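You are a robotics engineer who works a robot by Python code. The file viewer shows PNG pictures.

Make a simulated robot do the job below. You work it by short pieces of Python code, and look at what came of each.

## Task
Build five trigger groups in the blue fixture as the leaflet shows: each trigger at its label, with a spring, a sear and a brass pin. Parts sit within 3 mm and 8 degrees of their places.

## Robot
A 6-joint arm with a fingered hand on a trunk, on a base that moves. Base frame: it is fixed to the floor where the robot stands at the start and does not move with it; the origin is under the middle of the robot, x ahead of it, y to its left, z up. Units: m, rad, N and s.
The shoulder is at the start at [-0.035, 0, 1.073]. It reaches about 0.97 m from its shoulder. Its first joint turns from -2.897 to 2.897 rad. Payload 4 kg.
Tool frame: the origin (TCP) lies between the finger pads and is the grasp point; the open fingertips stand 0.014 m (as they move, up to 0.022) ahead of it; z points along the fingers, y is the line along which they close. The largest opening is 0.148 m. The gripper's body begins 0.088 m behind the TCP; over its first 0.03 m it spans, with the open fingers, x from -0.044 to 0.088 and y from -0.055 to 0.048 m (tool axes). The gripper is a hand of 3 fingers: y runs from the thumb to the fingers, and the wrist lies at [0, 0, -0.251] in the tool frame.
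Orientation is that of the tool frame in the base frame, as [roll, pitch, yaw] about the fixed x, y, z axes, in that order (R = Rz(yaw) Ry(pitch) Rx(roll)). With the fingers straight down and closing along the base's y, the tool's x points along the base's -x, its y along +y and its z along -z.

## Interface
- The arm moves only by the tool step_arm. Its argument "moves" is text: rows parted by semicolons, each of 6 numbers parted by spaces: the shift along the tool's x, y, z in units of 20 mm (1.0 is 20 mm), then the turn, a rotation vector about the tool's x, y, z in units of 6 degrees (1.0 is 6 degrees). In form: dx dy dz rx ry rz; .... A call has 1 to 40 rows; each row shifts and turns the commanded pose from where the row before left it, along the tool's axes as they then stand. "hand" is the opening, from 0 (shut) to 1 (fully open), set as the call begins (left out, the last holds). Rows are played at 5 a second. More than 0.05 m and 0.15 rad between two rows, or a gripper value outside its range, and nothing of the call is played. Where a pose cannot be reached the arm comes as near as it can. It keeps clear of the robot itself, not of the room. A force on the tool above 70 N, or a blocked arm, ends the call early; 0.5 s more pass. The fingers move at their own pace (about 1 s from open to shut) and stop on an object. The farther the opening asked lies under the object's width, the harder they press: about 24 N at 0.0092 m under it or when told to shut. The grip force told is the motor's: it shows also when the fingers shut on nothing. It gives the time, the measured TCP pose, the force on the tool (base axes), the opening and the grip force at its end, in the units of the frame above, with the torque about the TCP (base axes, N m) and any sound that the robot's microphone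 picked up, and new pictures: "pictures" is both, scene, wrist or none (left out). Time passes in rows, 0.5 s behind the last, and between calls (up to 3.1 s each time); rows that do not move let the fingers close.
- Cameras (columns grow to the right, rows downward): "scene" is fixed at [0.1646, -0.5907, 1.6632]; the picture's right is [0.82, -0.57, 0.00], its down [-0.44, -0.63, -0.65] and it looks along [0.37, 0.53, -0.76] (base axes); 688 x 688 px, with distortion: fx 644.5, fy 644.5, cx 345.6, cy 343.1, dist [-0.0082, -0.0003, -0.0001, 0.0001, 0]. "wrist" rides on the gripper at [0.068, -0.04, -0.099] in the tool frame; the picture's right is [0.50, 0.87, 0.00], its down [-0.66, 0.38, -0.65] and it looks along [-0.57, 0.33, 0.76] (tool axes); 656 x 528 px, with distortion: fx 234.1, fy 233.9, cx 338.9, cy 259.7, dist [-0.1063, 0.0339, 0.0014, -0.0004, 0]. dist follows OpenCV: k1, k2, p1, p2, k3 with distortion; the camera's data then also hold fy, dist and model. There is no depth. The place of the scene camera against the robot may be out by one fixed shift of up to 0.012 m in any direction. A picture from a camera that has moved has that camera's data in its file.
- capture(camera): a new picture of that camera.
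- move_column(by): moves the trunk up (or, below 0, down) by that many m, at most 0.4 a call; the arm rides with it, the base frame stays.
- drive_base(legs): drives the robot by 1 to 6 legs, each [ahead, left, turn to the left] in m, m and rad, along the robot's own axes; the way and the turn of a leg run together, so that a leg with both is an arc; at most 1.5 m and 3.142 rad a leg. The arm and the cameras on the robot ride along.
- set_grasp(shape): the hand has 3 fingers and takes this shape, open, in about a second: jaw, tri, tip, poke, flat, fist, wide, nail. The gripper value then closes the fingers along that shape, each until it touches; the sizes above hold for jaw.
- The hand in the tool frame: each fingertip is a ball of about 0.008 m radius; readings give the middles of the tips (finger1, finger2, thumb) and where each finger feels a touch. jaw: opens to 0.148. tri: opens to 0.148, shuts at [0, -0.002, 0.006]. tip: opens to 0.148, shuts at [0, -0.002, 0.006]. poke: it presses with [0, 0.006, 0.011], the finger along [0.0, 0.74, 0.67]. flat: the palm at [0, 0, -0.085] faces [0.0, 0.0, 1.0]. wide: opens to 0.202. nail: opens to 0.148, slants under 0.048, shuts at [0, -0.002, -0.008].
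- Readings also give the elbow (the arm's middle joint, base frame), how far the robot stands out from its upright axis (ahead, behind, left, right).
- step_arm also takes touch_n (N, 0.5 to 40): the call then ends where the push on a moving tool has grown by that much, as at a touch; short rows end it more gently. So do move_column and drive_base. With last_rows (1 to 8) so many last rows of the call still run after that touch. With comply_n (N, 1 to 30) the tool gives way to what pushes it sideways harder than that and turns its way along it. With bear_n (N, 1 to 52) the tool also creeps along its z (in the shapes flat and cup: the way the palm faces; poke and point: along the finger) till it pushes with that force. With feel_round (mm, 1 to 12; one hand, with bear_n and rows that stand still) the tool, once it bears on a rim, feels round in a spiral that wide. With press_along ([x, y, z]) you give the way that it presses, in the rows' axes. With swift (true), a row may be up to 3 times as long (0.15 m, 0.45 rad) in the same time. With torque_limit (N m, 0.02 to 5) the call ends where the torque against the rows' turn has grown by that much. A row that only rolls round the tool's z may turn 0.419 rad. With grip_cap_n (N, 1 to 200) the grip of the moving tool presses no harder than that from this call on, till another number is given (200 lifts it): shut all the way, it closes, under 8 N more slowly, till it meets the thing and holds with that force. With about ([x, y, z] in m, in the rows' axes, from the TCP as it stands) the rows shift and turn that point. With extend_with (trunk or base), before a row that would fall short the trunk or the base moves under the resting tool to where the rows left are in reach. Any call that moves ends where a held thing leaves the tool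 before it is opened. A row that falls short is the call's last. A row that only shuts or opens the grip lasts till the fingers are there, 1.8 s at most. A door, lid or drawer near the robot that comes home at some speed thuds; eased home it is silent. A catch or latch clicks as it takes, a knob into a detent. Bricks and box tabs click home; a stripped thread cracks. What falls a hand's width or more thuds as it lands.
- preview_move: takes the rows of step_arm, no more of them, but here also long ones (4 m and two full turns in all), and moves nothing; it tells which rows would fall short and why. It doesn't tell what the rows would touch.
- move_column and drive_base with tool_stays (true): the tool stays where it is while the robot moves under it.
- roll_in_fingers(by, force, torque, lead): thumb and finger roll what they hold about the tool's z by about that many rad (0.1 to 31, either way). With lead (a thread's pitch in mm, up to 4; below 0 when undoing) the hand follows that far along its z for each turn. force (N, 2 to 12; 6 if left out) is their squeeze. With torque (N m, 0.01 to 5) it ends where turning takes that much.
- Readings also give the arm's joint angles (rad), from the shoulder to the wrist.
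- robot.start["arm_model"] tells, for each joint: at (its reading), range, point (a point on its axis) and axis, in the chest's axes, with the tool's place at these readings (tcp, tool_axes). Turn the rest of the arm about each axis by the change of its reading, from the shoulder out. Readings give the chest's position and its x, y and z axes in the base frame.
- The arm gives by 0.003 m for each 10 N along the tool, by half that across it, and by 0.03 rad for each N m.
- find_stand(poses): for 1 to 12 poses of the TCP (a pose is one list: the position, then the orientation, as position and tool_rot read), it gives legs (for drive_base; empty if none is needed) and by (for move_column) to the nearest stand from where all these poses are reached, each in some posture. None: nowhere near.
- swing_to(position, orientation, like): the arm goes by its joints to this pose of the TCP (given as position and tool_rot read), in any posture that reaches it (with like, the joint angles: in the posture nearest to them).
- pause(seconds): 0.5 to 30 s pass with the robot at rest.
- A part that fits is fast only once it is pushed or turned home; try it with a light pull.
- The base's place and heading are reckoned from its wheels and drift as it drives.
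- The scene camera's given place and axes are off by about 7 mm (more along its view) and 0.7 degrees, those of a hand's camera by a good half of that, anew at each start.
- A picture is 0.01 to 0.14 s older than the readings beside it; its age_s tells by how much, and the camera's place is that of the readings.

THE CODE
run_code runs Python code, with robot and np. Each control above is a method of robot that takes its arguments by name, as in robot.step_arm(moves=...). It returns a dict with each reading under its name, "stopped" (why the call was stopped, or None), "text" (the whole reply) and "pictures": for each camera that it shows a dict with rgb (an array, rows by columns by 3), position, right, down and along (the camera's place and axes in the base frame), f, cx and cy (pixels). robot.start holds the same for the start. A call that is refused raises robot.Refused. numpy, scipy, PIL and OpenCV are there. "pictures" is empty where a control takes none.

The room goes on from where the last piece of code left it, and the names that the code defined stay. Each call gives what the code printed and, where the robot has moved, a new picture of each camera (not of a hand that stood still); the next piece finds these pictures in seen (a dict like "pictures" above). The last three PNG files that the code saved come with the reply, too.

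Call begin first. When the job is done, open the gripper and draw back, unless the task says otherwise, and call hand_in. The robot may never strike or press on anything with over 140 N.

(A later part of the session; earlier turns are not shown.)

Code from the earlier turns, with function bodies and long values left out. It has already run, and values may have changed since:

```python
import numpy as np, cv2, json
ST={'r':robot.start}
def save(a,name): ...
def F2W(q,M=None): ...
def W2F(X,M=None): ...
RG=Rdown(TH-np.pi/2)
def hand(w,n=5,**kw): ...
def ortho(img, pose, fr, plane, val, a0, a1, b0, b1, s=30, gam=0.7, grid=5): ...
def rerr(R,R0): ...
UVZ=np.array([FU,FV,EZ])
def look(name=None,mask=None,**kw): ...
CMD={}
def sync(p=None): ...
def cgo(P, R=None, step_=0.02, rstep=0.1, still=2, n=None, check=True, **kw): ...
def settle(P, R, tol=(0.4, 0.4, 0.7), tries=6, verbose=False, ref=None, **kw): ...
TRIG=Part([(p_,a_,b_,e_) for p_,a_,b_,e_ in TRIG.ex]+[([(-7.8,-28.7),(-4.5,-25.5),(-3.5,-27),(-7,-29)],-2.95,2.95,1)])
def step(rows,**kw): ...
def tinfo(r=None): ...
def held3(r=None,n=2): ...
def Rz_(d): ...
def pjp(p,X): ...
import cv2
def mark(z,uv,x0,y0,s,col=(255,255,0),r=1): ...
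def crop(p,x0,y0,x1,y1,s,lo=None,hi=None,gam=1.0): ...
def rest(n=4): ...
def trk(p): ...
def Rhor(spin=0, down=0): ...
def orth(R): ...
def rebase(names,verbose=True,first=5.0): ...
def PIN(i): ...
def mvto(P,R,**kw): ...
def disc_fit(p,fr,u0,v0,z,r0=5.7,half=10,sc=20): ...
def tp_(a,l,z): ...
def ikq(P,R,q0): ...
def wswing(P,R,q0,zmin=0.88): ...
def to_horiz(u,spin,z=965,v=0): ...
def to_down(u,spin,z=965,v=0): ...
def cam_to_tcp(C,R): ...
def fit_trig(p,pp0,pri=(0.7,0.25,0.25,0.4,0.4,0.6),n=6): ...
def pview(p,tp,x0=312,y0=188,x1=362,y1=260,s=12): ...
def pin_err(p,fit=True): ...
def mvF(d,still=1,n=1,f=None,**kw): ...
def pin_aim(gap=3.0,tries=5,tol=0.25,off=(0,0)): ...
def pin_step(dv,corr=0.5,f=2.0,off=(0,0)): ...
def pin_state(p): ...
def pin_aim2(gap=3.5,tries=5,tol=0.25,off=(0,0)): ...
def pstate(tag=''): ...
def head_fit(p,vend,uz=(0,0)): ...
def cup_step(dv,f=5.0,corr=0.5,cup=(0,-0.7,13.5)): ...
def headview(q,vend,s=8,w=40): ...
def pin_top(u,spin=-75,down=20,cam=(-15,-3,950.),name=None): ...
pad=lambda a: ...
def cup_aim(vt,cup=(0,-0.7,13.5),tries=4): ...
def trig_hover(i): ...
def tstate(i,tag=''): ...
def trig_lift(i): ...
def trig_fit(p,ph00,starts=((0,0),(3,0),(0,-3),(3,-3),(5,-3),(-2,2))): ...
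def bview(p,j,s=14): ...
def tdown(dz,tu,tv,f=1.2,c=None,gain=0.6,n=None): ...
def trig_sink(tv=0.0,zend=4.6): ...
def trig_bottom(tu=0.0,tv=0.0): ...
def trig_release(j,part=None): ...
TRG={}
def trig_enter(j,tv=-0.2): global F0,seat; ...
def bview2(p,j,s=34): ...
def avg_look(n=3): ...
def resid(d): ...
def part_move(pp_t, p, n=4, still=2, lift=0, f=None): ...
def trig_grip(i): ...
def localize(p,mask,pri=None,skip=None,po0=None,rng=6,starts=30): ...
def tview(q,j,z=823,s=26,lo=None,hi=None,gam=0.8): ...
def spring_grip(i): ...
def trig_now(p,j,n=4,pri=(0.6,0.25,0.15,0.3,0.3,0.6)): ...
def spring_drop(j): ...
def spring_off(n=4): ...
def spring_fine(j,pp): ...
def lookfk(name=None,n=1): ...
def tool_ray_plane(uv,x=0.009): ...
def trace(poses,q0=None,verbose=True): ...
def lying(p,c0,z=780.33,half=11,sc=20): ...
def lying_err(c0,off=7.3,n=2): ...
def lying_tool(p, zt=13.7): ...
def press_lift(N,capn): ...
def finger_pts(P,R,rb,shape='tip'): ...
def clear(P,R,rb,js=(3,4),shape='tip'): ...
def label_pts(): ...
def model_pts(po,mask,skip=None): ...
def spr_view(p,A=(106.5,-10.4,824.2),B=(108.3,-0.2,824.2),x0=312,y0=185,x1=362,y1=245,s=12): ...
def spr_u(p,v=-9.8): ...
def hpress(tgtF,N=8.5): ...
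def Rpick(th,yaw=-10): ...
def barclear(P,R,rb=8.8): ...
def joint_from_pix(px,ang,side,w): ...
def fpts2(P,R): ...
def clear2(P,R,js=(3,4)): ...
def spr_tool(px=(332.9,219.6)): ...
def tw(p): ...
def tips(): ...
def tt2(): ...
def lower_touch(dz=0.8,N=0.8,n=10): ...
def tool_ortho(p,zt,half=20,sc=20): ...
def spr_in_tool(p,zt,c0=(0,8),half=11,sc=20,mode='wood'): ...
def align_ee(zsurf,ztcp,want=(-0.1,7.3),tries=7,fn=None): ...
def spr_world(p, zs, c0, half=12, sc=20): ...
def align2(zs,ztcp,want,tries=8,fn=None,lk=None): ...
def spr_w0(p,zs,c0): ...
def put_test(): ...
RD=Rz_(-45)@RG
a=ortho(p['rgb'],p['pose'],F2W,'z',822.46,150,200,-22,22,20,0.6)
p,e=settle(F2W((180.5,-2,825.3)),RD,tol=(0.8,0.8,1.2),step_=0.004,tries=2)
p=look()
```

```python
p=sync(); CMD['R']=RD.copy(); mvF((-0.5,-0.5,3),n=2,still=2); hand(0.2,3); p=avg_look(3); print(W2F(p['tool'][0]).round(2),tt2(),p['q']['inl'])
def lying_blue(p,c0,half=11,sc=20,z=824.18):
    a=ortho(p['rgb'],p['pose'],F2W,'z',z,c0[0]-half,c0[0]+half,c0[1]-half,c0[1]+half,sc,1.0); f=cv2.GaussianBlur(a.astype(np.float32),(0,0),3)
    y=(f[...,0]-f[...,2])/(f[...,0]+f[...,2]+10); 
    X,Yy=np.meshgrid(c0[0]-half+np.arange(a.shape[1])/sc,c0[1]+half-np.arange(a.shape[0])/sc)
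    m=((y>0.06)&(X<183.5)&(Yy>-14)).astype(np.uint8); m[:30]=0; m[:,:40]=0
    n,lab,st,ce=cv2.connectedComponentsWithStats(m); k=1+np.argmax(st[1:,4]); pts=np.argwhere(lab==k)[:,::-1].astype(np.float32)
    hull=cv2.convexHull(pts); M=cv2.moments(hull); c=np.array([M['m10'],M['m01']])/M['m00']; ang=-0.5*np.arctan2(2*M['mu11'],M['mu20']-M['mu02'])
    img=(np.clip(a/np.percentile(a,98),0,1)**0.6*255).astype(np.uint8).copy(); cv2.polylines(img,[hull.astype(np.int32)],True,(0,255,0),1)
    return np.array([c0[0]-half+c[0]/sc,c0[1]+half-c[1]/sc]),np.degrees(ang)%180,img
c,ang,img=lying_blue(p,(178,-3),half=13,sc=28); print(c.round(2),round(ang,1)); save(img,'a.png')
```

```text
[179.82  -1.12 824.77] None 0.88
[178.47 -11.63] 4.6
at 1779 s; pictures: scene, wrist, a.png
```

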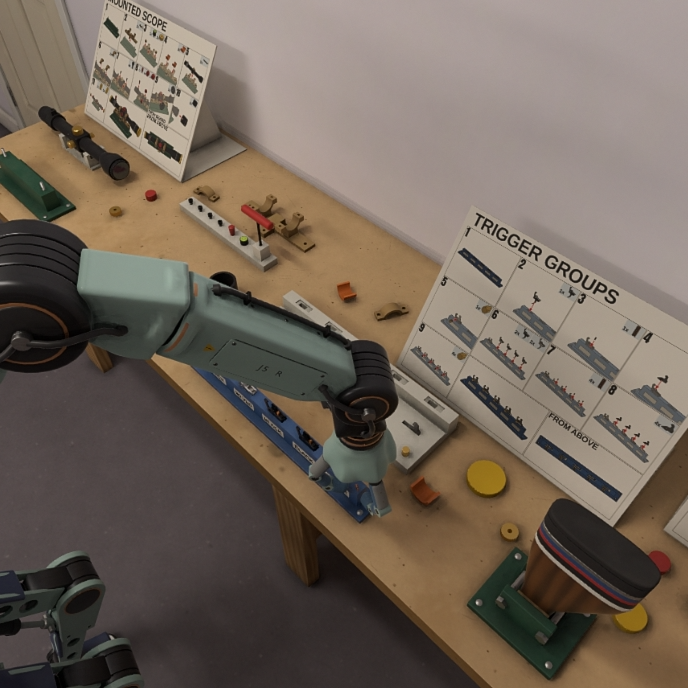

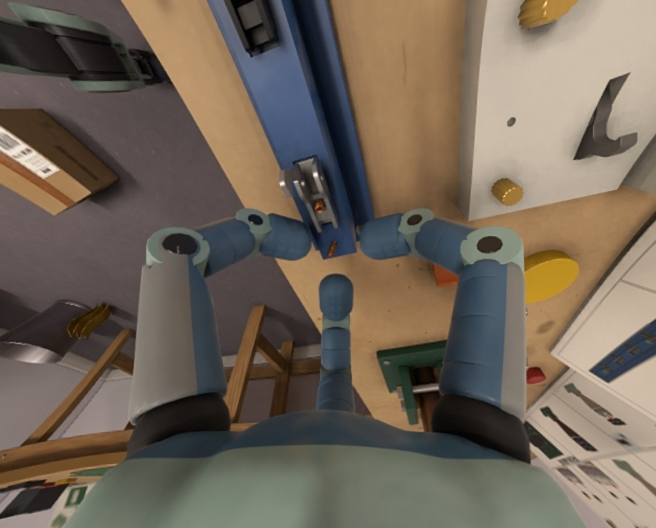

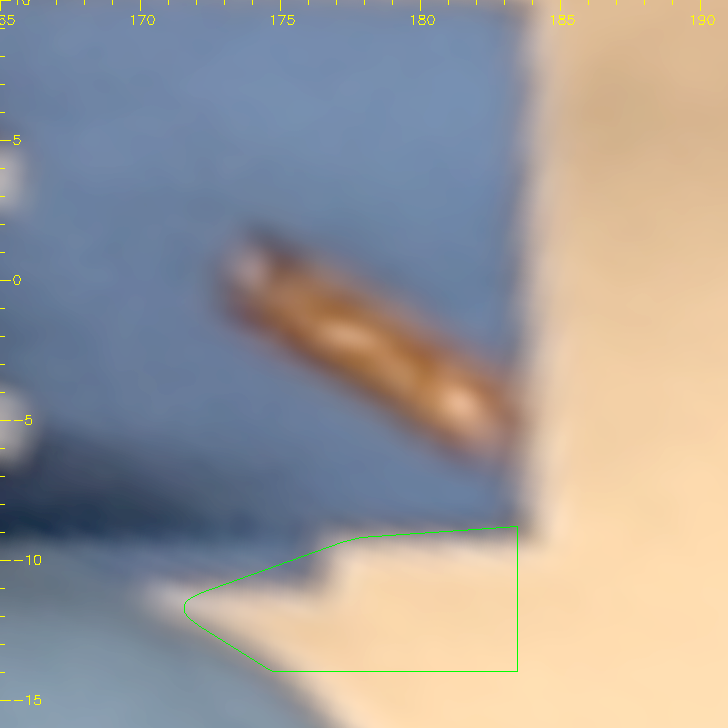

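```python
def lying_blue(p,c0,half=11,sc=20,z=824.18,umax=183.0,vmin=-8.3):
    a=ortho(p['rgb'],p['pose'],F2W,'z',z,c0[0]-half,c0[0]+half,c0[1]-half,c0[1]+half,sc,1.0); f=cv2.GaussianBlur(a.astype(np.float32),(0,0),3)
    y=(f[...,0]-f[...,2])/(f[...,0]+f[...,2]+10); 
    X,Yy=np.meshgrid(c0[0]-half+np.arange(a.shape[1])/sc,c0[1]+half-np.arange(a.shape[0])/sc)
    m=((y>0.04)&(X<umax)&(Yy>vmin)&(X>168)&(Yy<7)).astype(np.uint8); m[:30]=0; m[:,:40]=0
    n,lab,st,ce=cv2.connectedComponentsWithStats(m); k=1+np.argmax(st[1:,4]); pts=np.argwhere(lab==k)[:,::-1].astype(np.float32)
    hull=cv2.convexHull(pts); M=cv2.moments(hull); c=np.array([M['m10'],M['m01']])/M['m00']; ang=-0.5*np.arctan2(2*M['mu11'],M['mu20']-M['mu02'])
    img=(np.clip(a/np.percentile(a,98),0,1)**0.6*255).astype(np.uint8).copy(); cv2.polylines(img,[hull.astype(np.int32)],True,(0,255,0),1)
    return np.array([c0[0]-half+c[0]/sc,c0[1]+half-c[1]/sc]),np.degrees(ang)%180,img
c,ang,img=lying_blue(p,(178,-3)); print(c.round(2),round(ang,1))
c=np.array([178.3,-2.6]); hd=147
def nail_pose(c,hd,off=(0,-1.9),z=823.0):
    R=Rz_(hd-180)@RG; o=UVZ@R@np.array([*off,0]); return F2W((c[0]-o[0],c[1]-o[1],z)),R
P,R=nail_pose(c,hd,z=825.2); hand(0.075,3)
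p,e=settle(P,R,tol=(0.55,0.55,0.8),step_=0.003,tries=6,verbose=True)
for k in range(6):
    p=look(); e=W2F(P)-W2F(p['tool'][0]); g=np.clip(e,-1,1)*0.5*(np.abs(e)>0.3); g[2]=-0.7
    if W2F(p['tool'][0])[2]<823.2: break
    mvF(g,n=1,still=1); fo=rest(2); p=look(); print(fo,W2F(p['tool'][0]).round(2),tt2())
    if fo[2]>0.5: break
print(W2F(P).round(2)); p=avg_look(2); save(crop(p,305,225,365,285,14,gam=0.7),'a.png')
```

```text
[178.43  -2.54] 149.0
  e [ 0.23  0.27 -0.41] [ 5.2  0.6 -1.9] 0.98 [0.24, 0.09, -0.18]
[-0.09  0.13  0.  ] [179.4   -0.89 823.8 ] None
[-0.01  0.3  -0.23] [179.38  -0.89 823.78] None
[0.18 0.37 1.13] [178.63  -1.58 823.12] [[11.4, 5.5, -0.9], None, None]
[179.33  -1.01 825.2 ]
at 1785 s; pictures: scene, wrist, a.png
```

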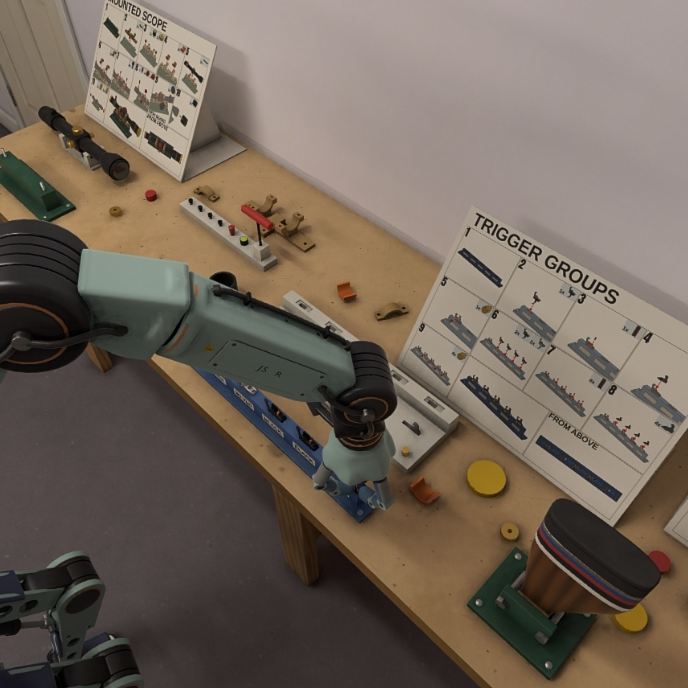

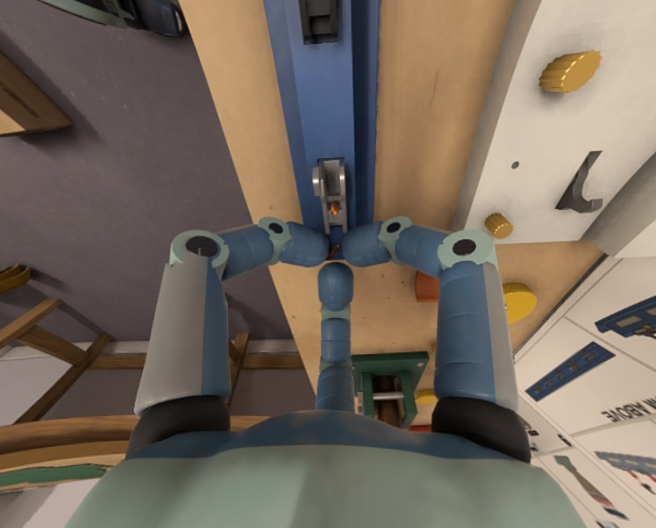

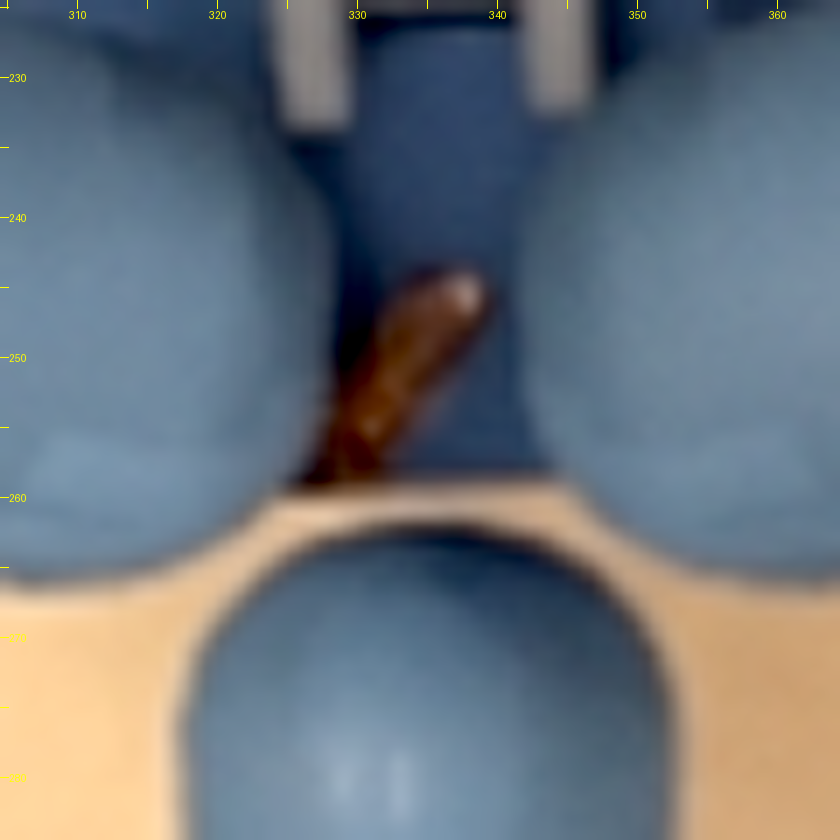

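```python
hand(0.0,4,grip_cap_n=5); print(tinfo()[:44],tt2(),ST['r']['force']); assert held3(n=3)
mvF((0,0,2.2),n=2,still=1); print(tinfo()[:44],tt2()); assert held3(n=3)
C0=np.array([185-3.3*0.707,-9.8+3.3*0.707]); P,R=nail_pose(C0,135,off=(0.6,-2.5),z=824.6); print(W2F(P).round(2))
p,e=settle(P,R,tol=(0.45,0.45,0.9),step_=0.003,tries=5,verbose=True); print(tinfo()[:44],tt2())
for k in range(6):
    p=look(); e=W2F(P)-W2F(p['tool'][0]); g=np.clip(e,-1,1)*0.55*(np.abs(e)>0.25); g[2]=-0.7
    if W2F(p['tool'][0])[2]<823.35 and np.abs(e[:2]).max()<0.5: break
    if W2F(p['tool'][0])[2]<823.35: g[2]=0.2
    mvF(g,n=1,still=1); fo=ST['r']['force']; p=look(); print(fo,W2F(p['tool'][0]).round(2),tinfo()[8:40],tt2())
print(rest(2))
```

```text
t 1786.7 r [7.8 9.5 8.3] w 2.0 gf 3.4 touch  [[3.1, 0.4, -3.2], [-5.2, -0.1, -2.1], [-2.0, -3.2, -3.4]] [0.2, 0.8, 1.2]
t 1787.8 r [7.8 8.9 8.3] w 1.4 gf 2.7 touch  [None, [-4.0, 0.0, -5.7], [-0.2, -2.6, -4.1]]
Traceback (most recent call last):
  File "code332", line 2, in <module>
    mvF((0,0,2.2),n=2,still=1); print(tinfo()[:44],tt2()); assert held3(n=3)
                                                                  ~~~~~^^^^^
AssertionError
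at 1788 s; pictures: scene, wrist
```

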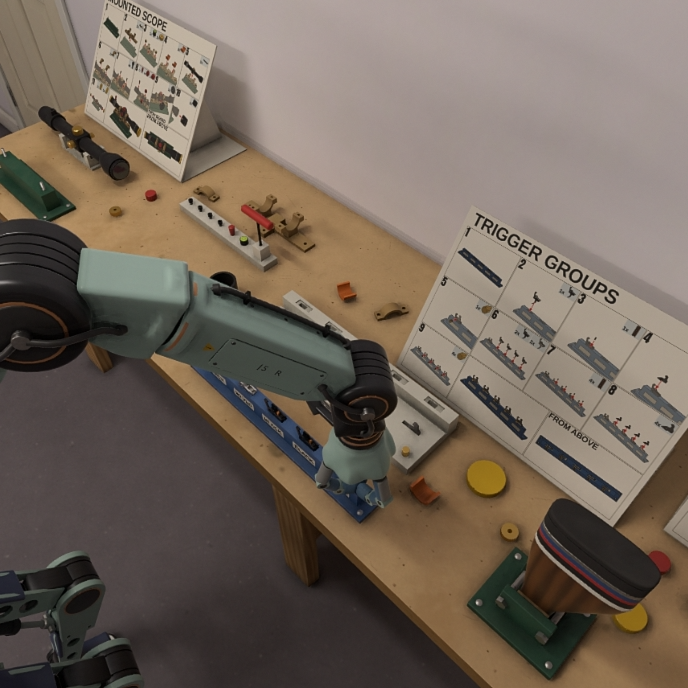

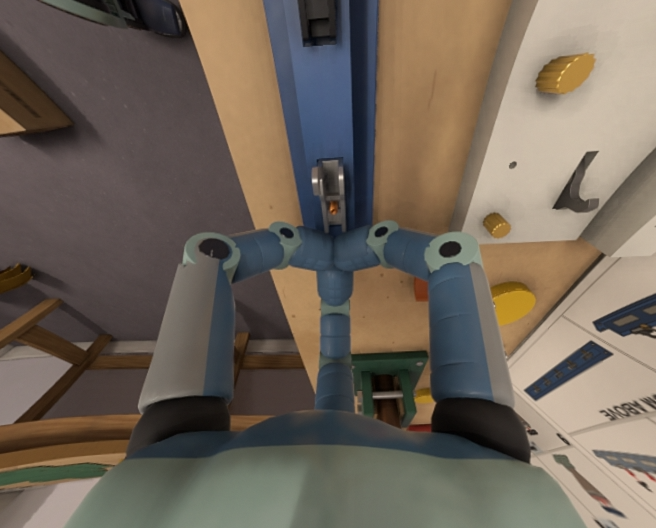

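```python
print(tt2()); hand(0.0,2); print(tinfo()[:44],tt2())
mvF((-2.0,0.8,0),n=2,still=1)
for k in range(5):
    mvF((0,0,-0.7),n=1,still=1); fo=rest(2); p=look(); print(fo,W2F(p['tool'][0]).round(2),tt2())
    if fo[2]>0.5 or W2F(p['tool'][0])[2]<823.3: break
hand(0.04,3); hand(0.075,2); CMD['P']=look()['tool'][0].copy() if ST['r']['stopped'] else CMD['P']
mvF((0,0,2.5),n=2,still=1); hand(0.2,3); p=avg_look(3); print(W2F(p['tool'][0]).round(2),tt2())
a=ortho(p['rgb'],p['pose'],F2W,'z',824.2,163,193,-16,14,26,0.6); save(a,'a.png')
```

```text
[None, [-4.0, 0.0, -5.7], [-0.2, -2.6, -4.1]]
t 1788.3 r [7.8 8.9 8.3] w 1.0 gf 3.2 touch  [None, [-3.9, 0.1, -4.6], None]
[-0.19  0.55  0.  ] [177.14  -0.89 823.99] [None, [-3.7, 0.2, -4.6], None]
[-0.08 -0.18  0.34] [177.14  -0.88 823.99] [None, [-3.5, 0.5, -5.1], None]
[-0.19  0.09  0.25] [177.96  -0.22 822.92] [None, [-2.9, -0.6, -4.3], [-0.4, -3.4, -4.2]]
[178.07  -0.16 824.71] None
at 1797 s; pictures: scene, wrist, a.png
```

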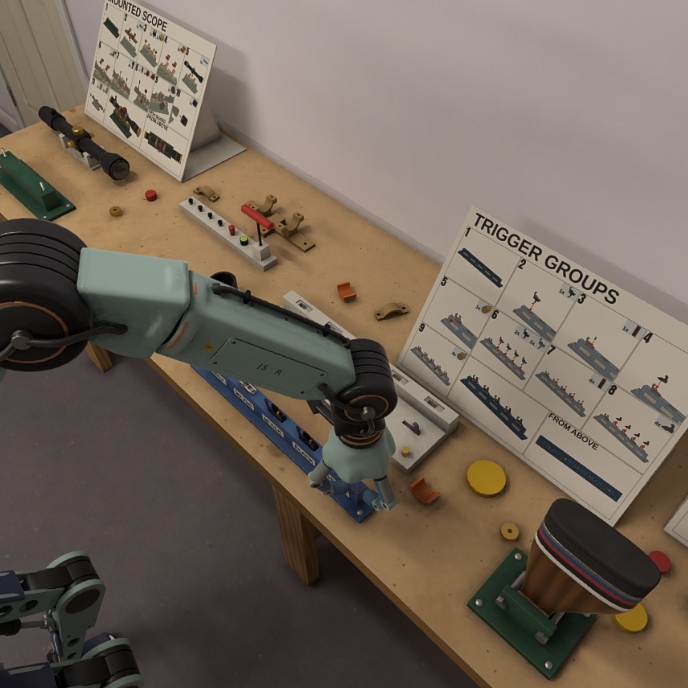

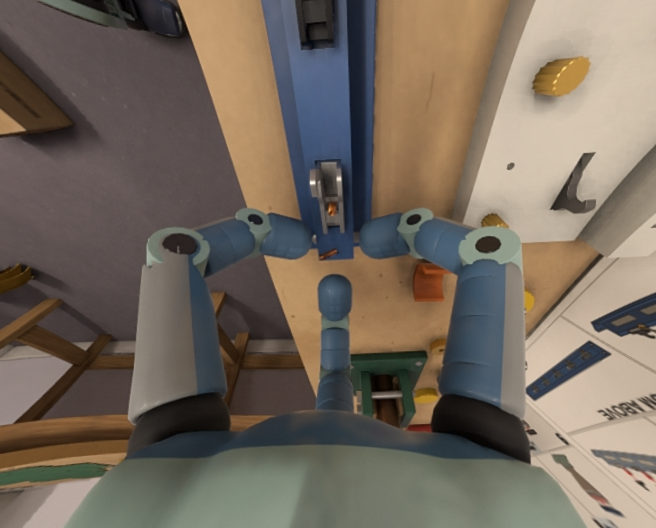

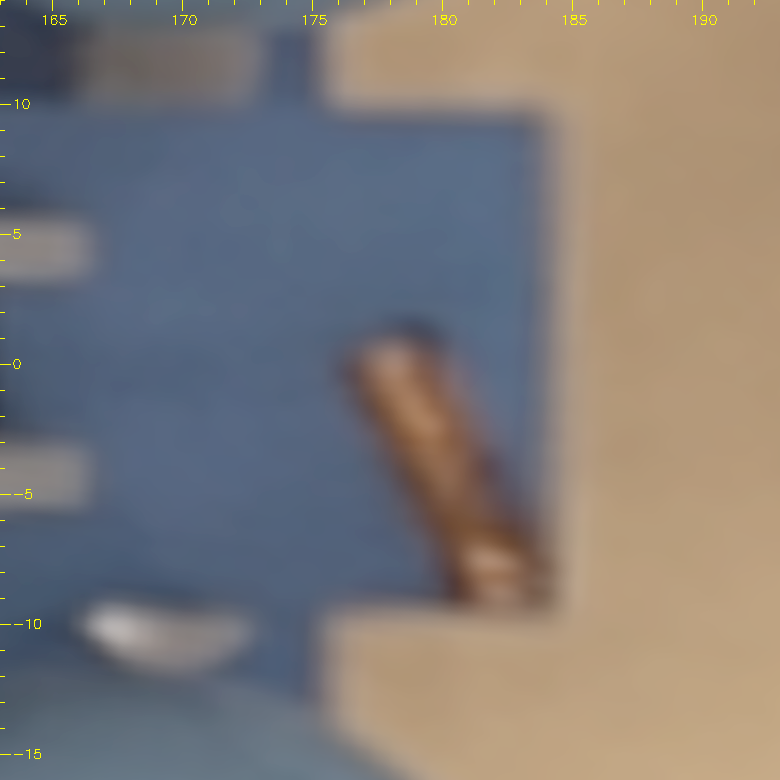

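```python
c=np.array([180.1,-4.45]); hd=119
def fpts_nail(P,R,rm):
    out=[]
    for a in (30,150,270):
        d=np.array([np.cos(np.radians(a)),np.sin(np.radians(a)),0]); z=np.array([0,0,1.])
        K_=[(rm,-8.2),(rm+22.5,-13.6),(rm+44,-38)]
        for (r0,z0),(r1,z1) in zip(K_[:-1],K_[1:]):
            for t in np.linspace(0,1,14): out.append(P+R@((r0+(r1-r0)*t)*d+(z0+(z1-z0)*t)*z)/1000)
    return np.array(out)
def clear_nail(P,R,rm,j=4):
    X=TRIG.X[TRIG.X[:,2]>-0.5]@TRG[j][0].T/1000+TRG[j][1]
    return (np.linalg.norm(fpts_nail(P,R,rm)[:,None]-X[None],axis=2).min(1).reshape(3,-1).min(1)*1000-8).round(1)
for h_ in (116,119,122,126):
    P,R=nail_pose(c,h_,z=822.8); print(h_,W2F(P).round(1),clear_nail(P,R,13))
hd=121; P,R=nail_pose(c,hd,off=(0.2,-1.8),z=826.5); mvF((0,0,3),n=1,still=0,hand=0.09)
p,e=settle(P,R,tol=(0.5,0.5,0.9),step_=0.003,tries=6,verbose=True); hand(0.13,3); p=avg_look(3)
a=ortho(p['rgb'],p['pose'],F2W,'z',824.2,168,193,-16,9,26,0.6); 
t=np.array([np.cos(np.radians(116)),np.sin(np.radians(116))]); nn=np.array([-t[1],t[0]])
pts=np.array([c+5.2*t+1.72*nn,c+5.2*t-1.72*nn,c-5.2*t-1.72*nn,c-5.2*t+1.72*nn]); a=a.copy(); cv2.polylines(a,[np.c_[(pts[:,0]-168)*26,(9-pts[:,1])*26].astype(np.int32)],True,(0,255,0),1)
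save(a,'a.png')
```

```text
116 [181.8  -3.6 822.8] [13.5 23.4  0.8]
119 [181.8  -3.5 822.8] [12.8 23.6  1.6]
122 [181.7  -3.4 822.8] [12.1 23.7  2.2]
126 [181.6  -3.3 822.8] [11.2 23.9  3.2]
  e [-0.08  0.24 -0.41] [ 5.7 -2.5 -6.4] 0.88 [0.15, 0.15, -0.28]
at 1800 s; pictures: scene, wrist, a.png
```

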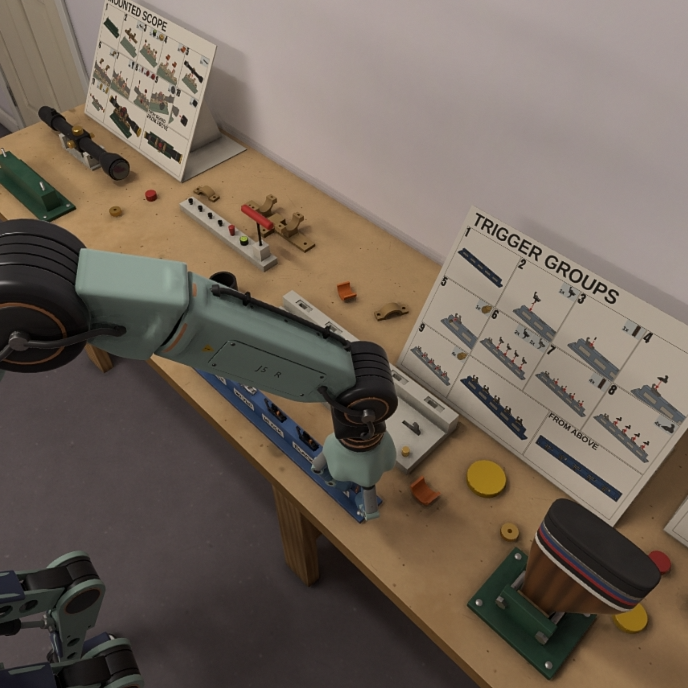

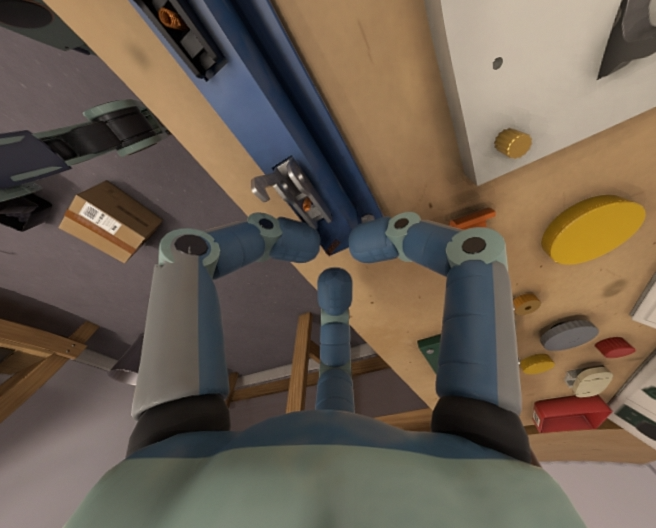

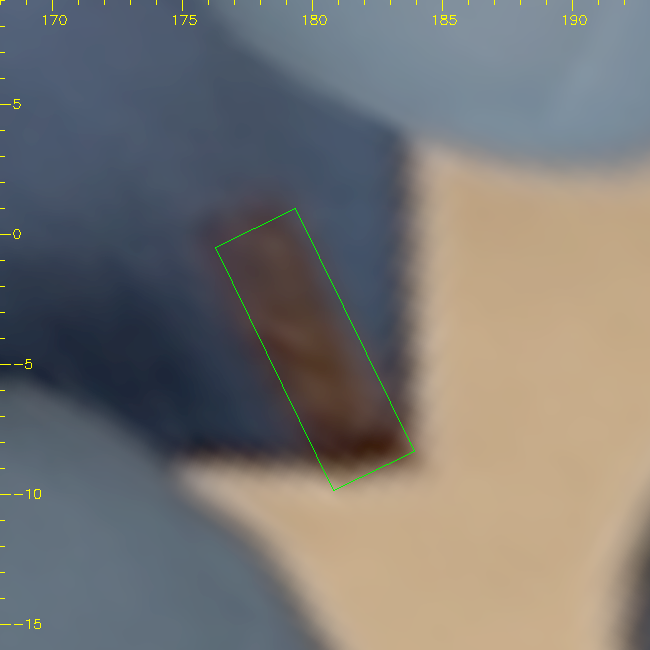

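```python
c=np.array([179.7,-3.9]); P,R=nail_pose(c,hd,off=(0.2,-1.8),z=823); hand(0.07,3); print(W2F(P).round(2))
for k in range(9):
    p=look(); e=W2F(P)-W2F(p['tool'][0]); g=np.clip(e,-1,1)*0.55*(np.abs(e)>0.25); g[2]=-0.8
    mvF(g,n=1,still=1); fo=rest(2); p=look(); print(fo,W2F(p['tool'][0]).round(2),tt2())
    if fo[2]>0.9: break
e=W2F(P)-W2F(p['tool'][0]); print('tool err',(R.T@(e@UVZ)).round(2))
p=avg_look(2); save(crop(p,305,225,365,285,12,gam=0.7),'a.png')
```

```text
[181.35  -3.14 823.  ]
[-0.05 -0.02  0.1 ] [181.38  -3.64 825.26] None
[ 0.04 -0.13  0.1 ] [179.6   -2.1  825.72] None
[-0.09 -0.18  0.08] [181.59  -3.53 824.3 ] None
[-0.01 -0.06  0.98] [181.57  -3.54 823.7 ] [None, None, [-0.1, -13.4, -0.1]]
tool err [0.45 0.01 0.7 ]
at 1806 s; pictures: scene, wrist, a.png
```

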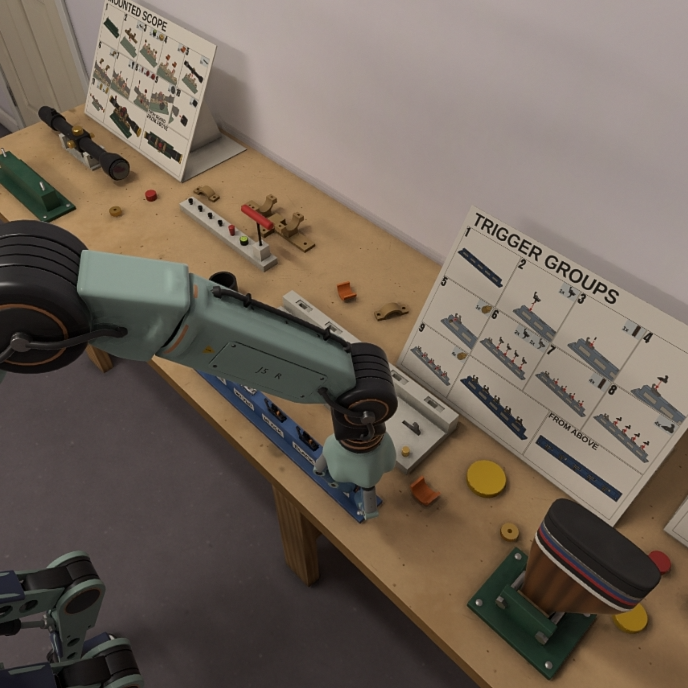

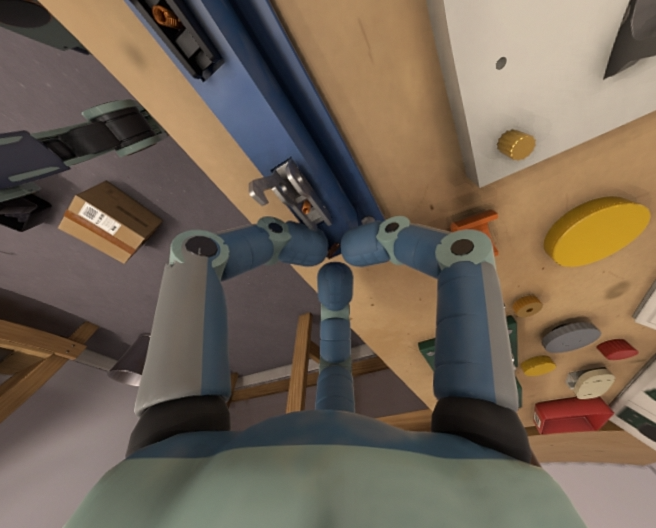

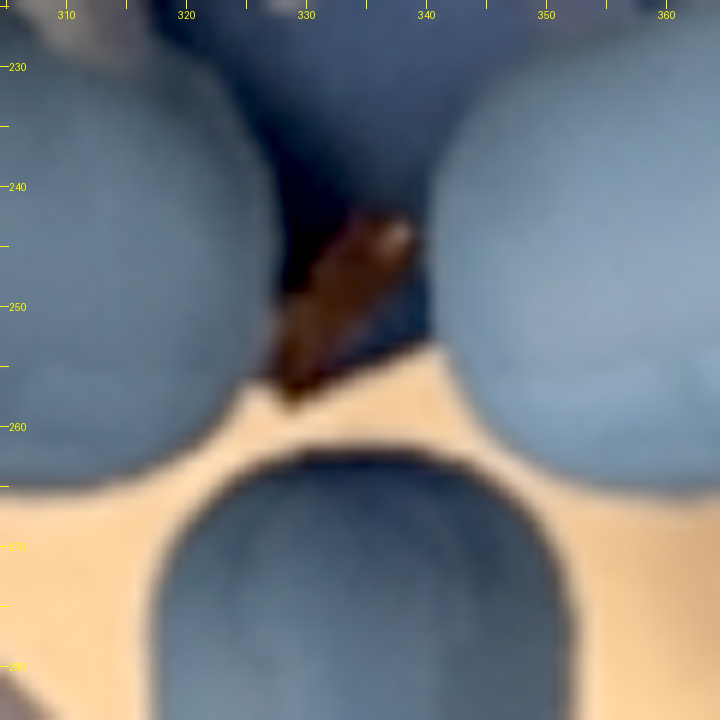

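```python
r=step([[0]*6]*3,bear_n=2.5); print(tt2(),r.get('mean force'))
r=step([[0]*6]*5,hand=0.0,grip_cap_n=5,bear_n=2.5); print(r['stopped'],tinfo()[:44],tt2(),r.get('mean force')); p=look(); CMD['P']=p['tool'][0].copy(); print(W2F(p['tool'][0]).round(2))
mvF((0,0,2.2),n=2,still=1); print(tinfo()[:44],tt2())
```

```text
[[10.7, 7.1, -0.8], None, [0.3, -13.1, -0.9]] [0.06, -0.2, 1.87]
None t 1808.9 r [8.  9.5 7.7] w 2.2 gf 3.8 touch  [[4.7, -0.1, -2.7], [-5.6, -1.5, -1.8], [-1.7, -3.5, -3.4]] [0.08, -0.18, 2.59]
[181.72  -3.58 823.34]
t 1809.7 r [8.  9.5 7.7] w 2.1 gf 3.2 touch  [[4.4, -1.3, -2.3], [-6.0, -0.7, -1.8], [-2.1, -2.7, -1.8]]
at 1810 s; pictures: scene, wrist
```

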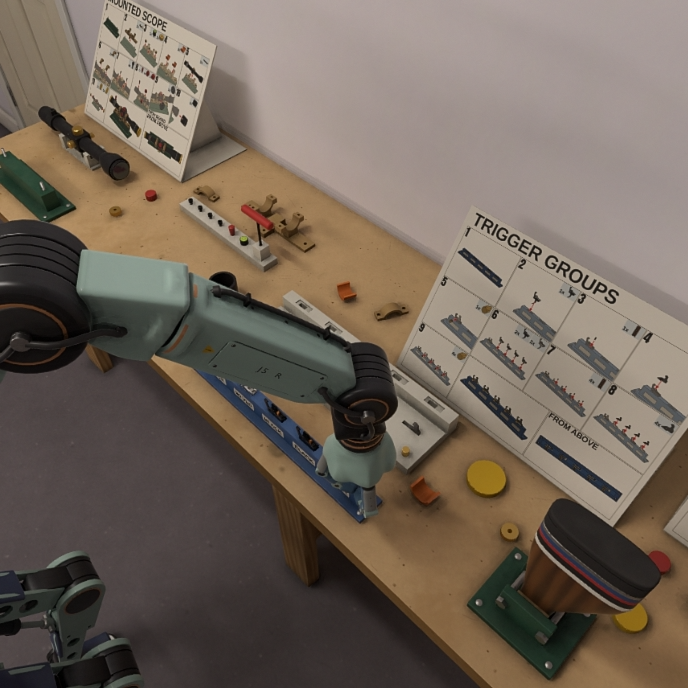

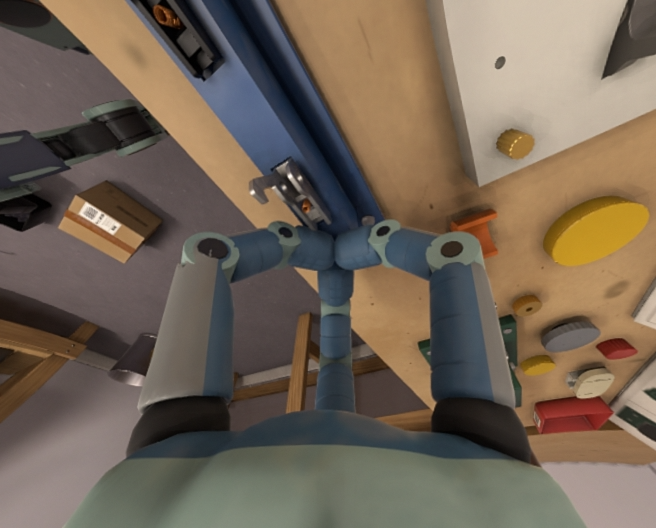

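```python
C0=np.array([185-3.5*0.707,-9.65+3.5*0.707]); P,R=nail_pose(C0,138,off=(-0.35,-2.5),z=824.8); print(W2F(P).round(2))
p,e=settle(P,R,tol=(0.5,0.5,1.0),step_=0.003,tries=4,verbose=True); print(tinfo()[:44],tt2())
for k in range(7):
    p=look(); e=W2F(P)-W2F(p['tool'][0]); g=np.clip(e,-1,1)*0.55*(np.abs(e)>0.25); g[2]=-0.7; z=W2F(p['tool'][0])[2]
    if z<823.7 and np.abs(e[:2]).max()<0.55: break
    if z<823.7: g[2]=0.2
    mvF(g,n=1,still=1); fo=ST['r']['force']; p=look(); print(fo,W2F(p['tool'][0]).round(2),tinfo()[8:40],tt2())
print(rest(2),tt2())
```

```text
[183.94  -5.08 824.8 ]
  e [ 0.42  0.26 -0.8 ] [ 6.2 -1.3 -0.4] 0.92 [-0.09, 0.4, -0.1]
t 1810.8 r [8.  9.5 7.7] w 2.1 gf 3.8 touch  [[3.9, -1.3, -2.2], [-6.2, -0.4, -2.1], [-2.0, -3.1, -1.7]]
[-0.4, 0.4, -0.3] [183.89  -4.78 824.09]  r [8.  9.5 7.7] w 2.1 gf 3.8 to [[4.2, 0.4, -2.3], [-5.1, -1.0, -2.2], [-2.1, -2.9, -2.6]]
[-0.9, 0.3, 0.1] [183.51  -5.41 823.27]  r [8.  9.5 7.7] w 2.1 gf 3.4 to [[3.5, 0.0, -2.0], [-5.9, -1.2, -2.2], [-2.2, -2.5, -2.3]]
[ 0.33 -0.25  0.28] [[3.4, -0.4, -2.4], [-6.8, -1.8, -1.9], [-2.3, -3.1, -3.1]]
at 1813 s; pictures: scene, wrist
```

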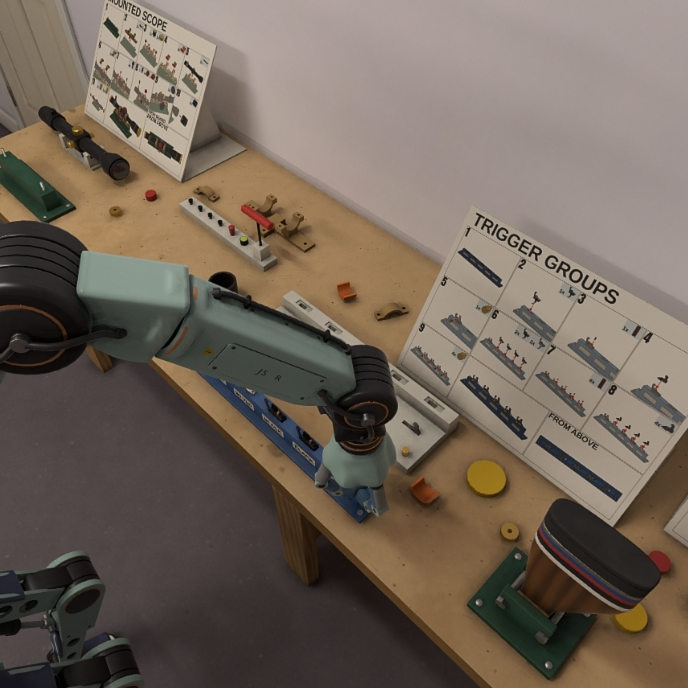

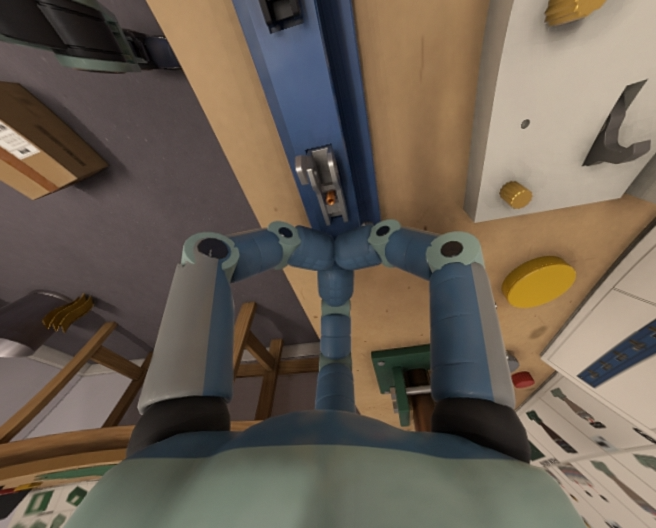

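```python
for k in range(3):
    p=look(); e=np.array([183.55,-4.45,823.3])-W2F(p['tool'][0]); print(e.round(2),tt2())
    if abs(e[0])<0.5 and -0.5<e[1]<0.4 and abs(e[2])<0.6: break
    mvF(e*0.7,n=1,still=1)
hand(0.0,2,grip_cap_n=1.5); print(tinfo()[8:44],tt2())
hand(0.03,3); print(tinfo()[8:44],tt2()); hand(0.06,2); hand(0.13,3); p=avg_look(3); print(W2F(p['tool'][0]).round(2),tt2())
a=ortho(p['rgb'],p['pose'],F2W,'z',824.2,170,195,-18,7,30,0.6); save(a,'a.png')
```

```text
[0.12 1.05 0.1 ] [[3.4, -0.4, -2.4], [-6.8, -1.8, -1.9], [-2.3, -3.1, -3.1]]
[ 0.3  -0.12 -0.16] [[3.5, 0.7, -1.5], [-7.5, -1.3, -1.6], [-2.2, -3.3, -3.3]]
 r [9.1 9.5 9. ] w 2.3 gf 1.4 touch  [[3.9, 0.2, -1.5], [-7.6, -0.9, -2.1], [-2.0, -2.6, -2.9]]
 r [ 9.  11.5 10.6] w 4.5 gf 0.1 tou None
[183.34  -4.15 823.45] None
at 1817 s; pictures: scene, wrist, a.png
```

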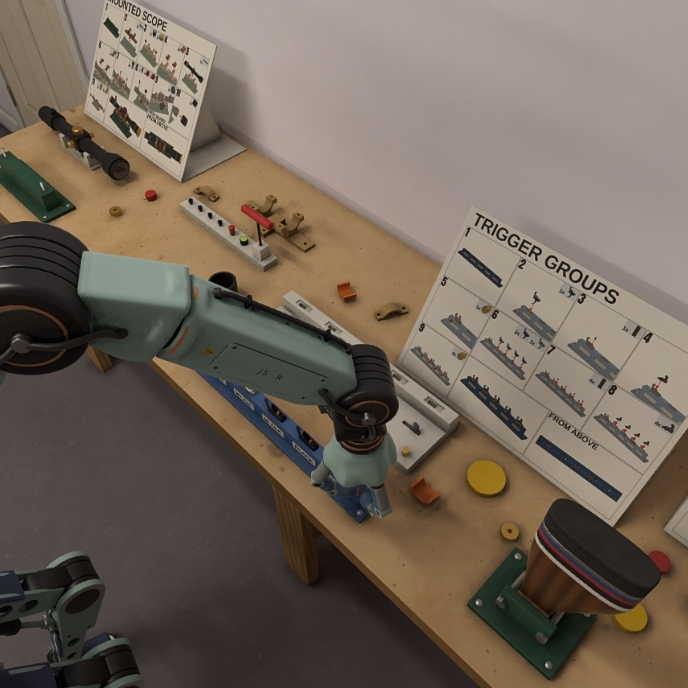

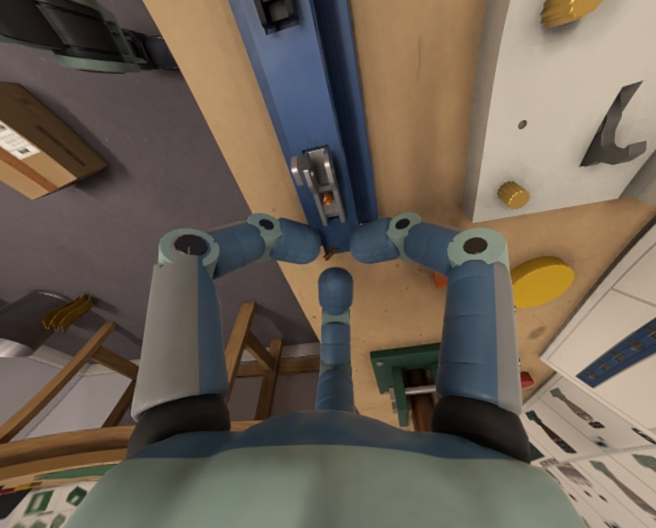

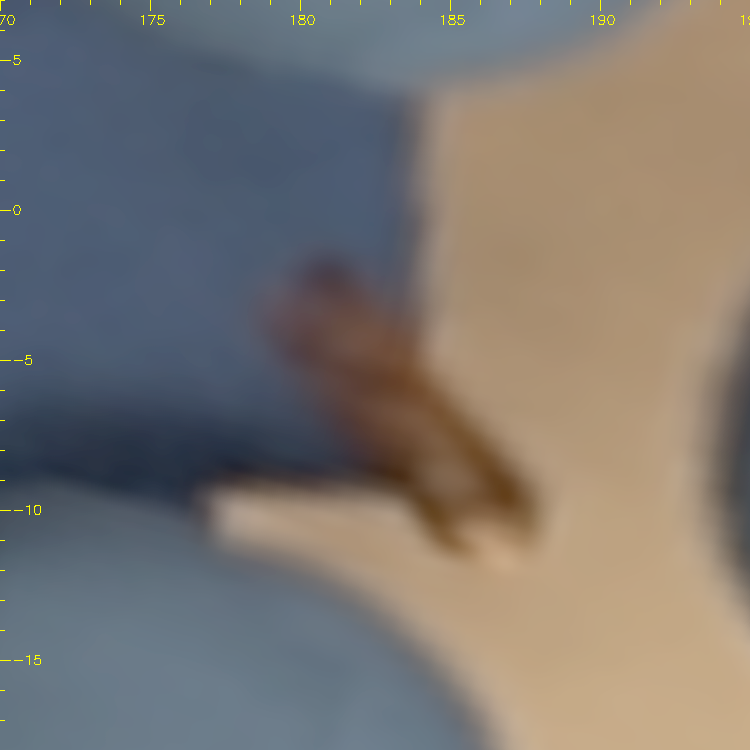

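```python
pcorner=p
mvF((0,0,8),n=3,still=0); mvF((0,0,8),n=2,still=2); hand(0.22,2); p=avg_look(3)
a=ortho(p['rgb'],p['pose'],F2W,'z',824.2,170,195,-18,7,26,0.6); save(a,'a.png')
SA=np.array([186.55,-11.2,824.18]); sd=np.array([np.cos(np.radians(130)),np.sin(np.radians(130)),0])
def boxd(X):
    q=np.c_[np.abs(X[:,0])-185,np.abs(X[:,1])-10,X[:,2]-822.46]; return np.linalg.norm(np.clip(q,0,None),axis=1)+np.minimum(q.max(1),0)
def tipclear(P,R,rm=9.7):
    out=[]
    for a,dr,j in ((30,-1.5,(14,-9.6)),(150,-1.5,(14,-9.6)),(270,1.5,(9,-12.7))):
        d=np.array([np.cos(np.radians(a)),np.sin(np.radians(a)),0]); n=np.array([-d[1],d[0],0]); z=np.array([0,0,1.])
        B=np.array([(rm+j[0]*t)*d+(6+(j[1]-6)*t)*z for t in np.linspace(0,1,6)])
        N=np.array([(rm+dr+4.5*t)*d+(15.3-5*t)*z+w*n for w in (-4.5,0,4.5) for t in (0,0.5,1)])
        f=lambda X: boxd(np.array([W2F(P+R@x/1000) for x in X]))
        out.append((float(round(f(B).min()-8,1)),float(round(f(N).min(),1))))
    return out
for spin in (60,-60):
  for th in (8,14):
    for yaw in (42,45):
      for dep in (-0.8,):
        R=Rz_(yaw)@orth(Rhor(spin,th)); G=F2W(SA+sd*dep+[0,0,0.15]); P=G-R@np.array([0,0,0.006]); print(spin,th,yaw,dep,tipclear(P,R),tipclear(P,R,12))
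```

```text
60 8 42 -0.8 [(0.8, 0.2), (-0.1, -1.0), (3.6, 11.7)] [(2.3, 1.8), (1.4, 0.5), (5.8, 13.9)]
60 8 45 -0.8 [(0.5, -0.2), (0.2, -0.5), (3.6, 11.7)] [(2.0, 1.3), (1.8, 1.0), (5.8, 13.9)]
60 14 42 -0.8 [(1.1, 0.9), (0.3, -0.2), (3.3, 10.5)] [(2.8, 2.6), (1.8, 1.3), (5.5, 12.7)]
60 14 45 -0.8 [(0.8, 0.5), (0.6, 0.2), (3.3, 10.5)] [(2.4, 2.1), (2.2, 1.8), (5.5, 12.7)]
-60 8 42 -0.8 [(3.6, 8.7), (0.8, 0.2), (-0.1, 0.9)] [(5.8, 11.0), (2.3, 1.8), (1.4, 2.4)]
-60 8 45 -0.8 [(3.6, 8.7), (0.5, -0.2), (0.2, 1.5)] [(5.8, 11.0), (2.0, 1.3), (1.8, 3.0)]
-60 14 42 -0.8 [(3.3, 7.6), (1.1, 0.9), (0.3, 1.8)] [(5.5, 9.8), (2.8, 2.6), (1.8, 3.3)]
-60 14 45 -0.8 [(3.3, 7.6), (0.8, 0.5), (0.6, 2.3)] [(5.5, 9.8), (2.4, 2.1), (2.2, 3.9)]
at 1820 s; pictures: scene, wrist, a.png
```

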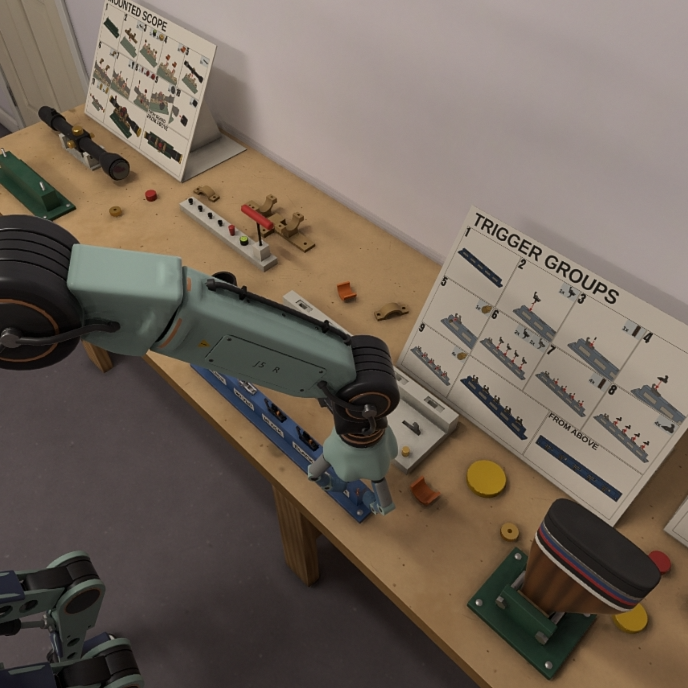

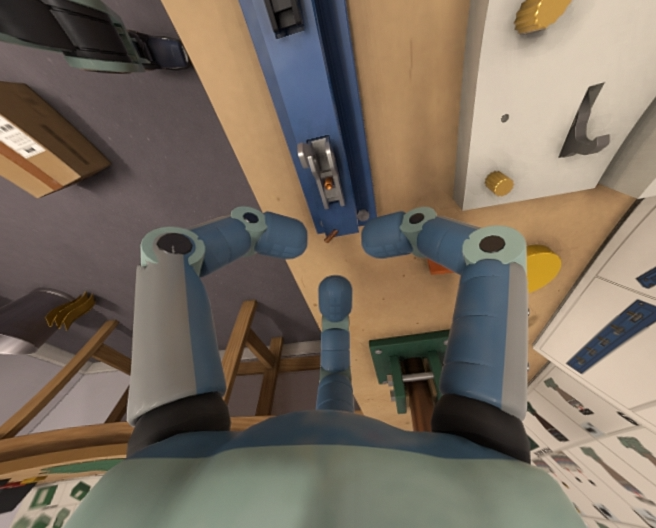

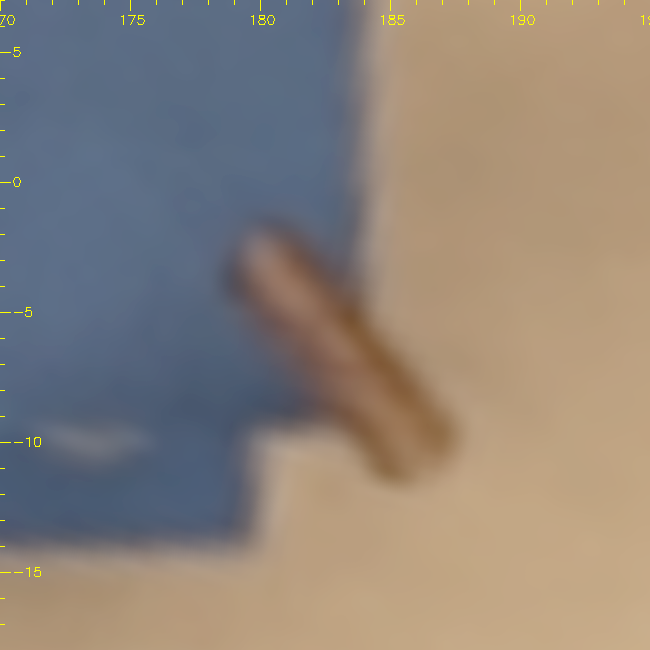

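```python
cgo(F2W((200,-20,885)),step_=0.012,still=0)
r=robot.set_grasp(shape='tip'); ST['r']=r; hand(0.06,5,grip_cap_n=2)
SA=np.array([186.4,-11.1,824.18]); YW=42; RC=Rz_(YW)@orth(Rhor(-60,12))
Gc=F2W(SA+sd*(-0.5)+[0,0,0.15]); Pc=Gc-RC@np.array([0,0,0.006])
wayC=[(F2W((225,-45,900)),Rz_(YW)@orth(Rhor(-60,90))),(F2W((225,-45,890)),Rz_(YW)@orth(Rhor(-60,50))),(F2W((220,-48,850)),RC),(Pc-RC@np.array([0,0,0.018]),RC)]
q,ok=trace([(CMD['P'],CMD['R'])]+wayC); assert ok
for P,R in wayC: cgo(P,R,step_=0.012,rstep=0.09,still=0)
cgo(P,R,still=3,n=1); p=avg_look(3); print((RC.T@(p['tool'][0]-Pc)*1000).round(2),rerr(p['tool'][1],RC),p['q']['inl'])
def corner_view(p,x0=305,y0=195,x1=365,y1=265,s=13):
    z=crop(p,x0,y0,x1,y1,s,lo=0,hi=220,gam=0.7); t=np.linspace(0,6.283,16); n_=np.array([-sd[1],sd[0],0])
    for Q,col in ((SA,(255,0,0)),(SA+10.4*sd,(0,255,0))):
        z=mark(z,pjp(p,F2W(np.array([Q+1.72*(np.cos(a)*n_+np.sin(a)*np.array([0,0,1.])) for a in t]))),x0,y0,s,r=1,col=col)
    E=[[185,-10,822.46-k] for k in range(0,12,2)]+[[185-k,-10,822.46] for k in range(2,12,2)]+[[185,-10+k,822.46] for k in range(2,12,2)]
    return mark(z,pjp(p,F2W(np.array(E,float))),x0,y0,s,r=2,col=(255,255,0))
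save(corner_view(p,300,180,370,260),'a.png')
```

```text
[225. -45. 900.] [ 0.51  0.66  0.    1.33  0.1   1.01 -0.43] min|q6| 0.99 True
[225. -45. 890.] [ 0.77  0.78  0.    1.38  0.91  1.17 -1.14] min|q6| 0.99 True
[220. -48. 850.] [ 0.87  1.16  0.    1.2   1.36  1.63 -1.47] min|q6| 1.22 True
[202. -29. 829.] [ 0.83  1.19  0.    1.2   1.39  1.59 -1.49] min|q6| 1.59 True
[ -0.99  -1.36 -18.76] [ 3.4 -2.6 -4.1] 0.87
at 1833 s; pictures: scene, wrist, a.png
```

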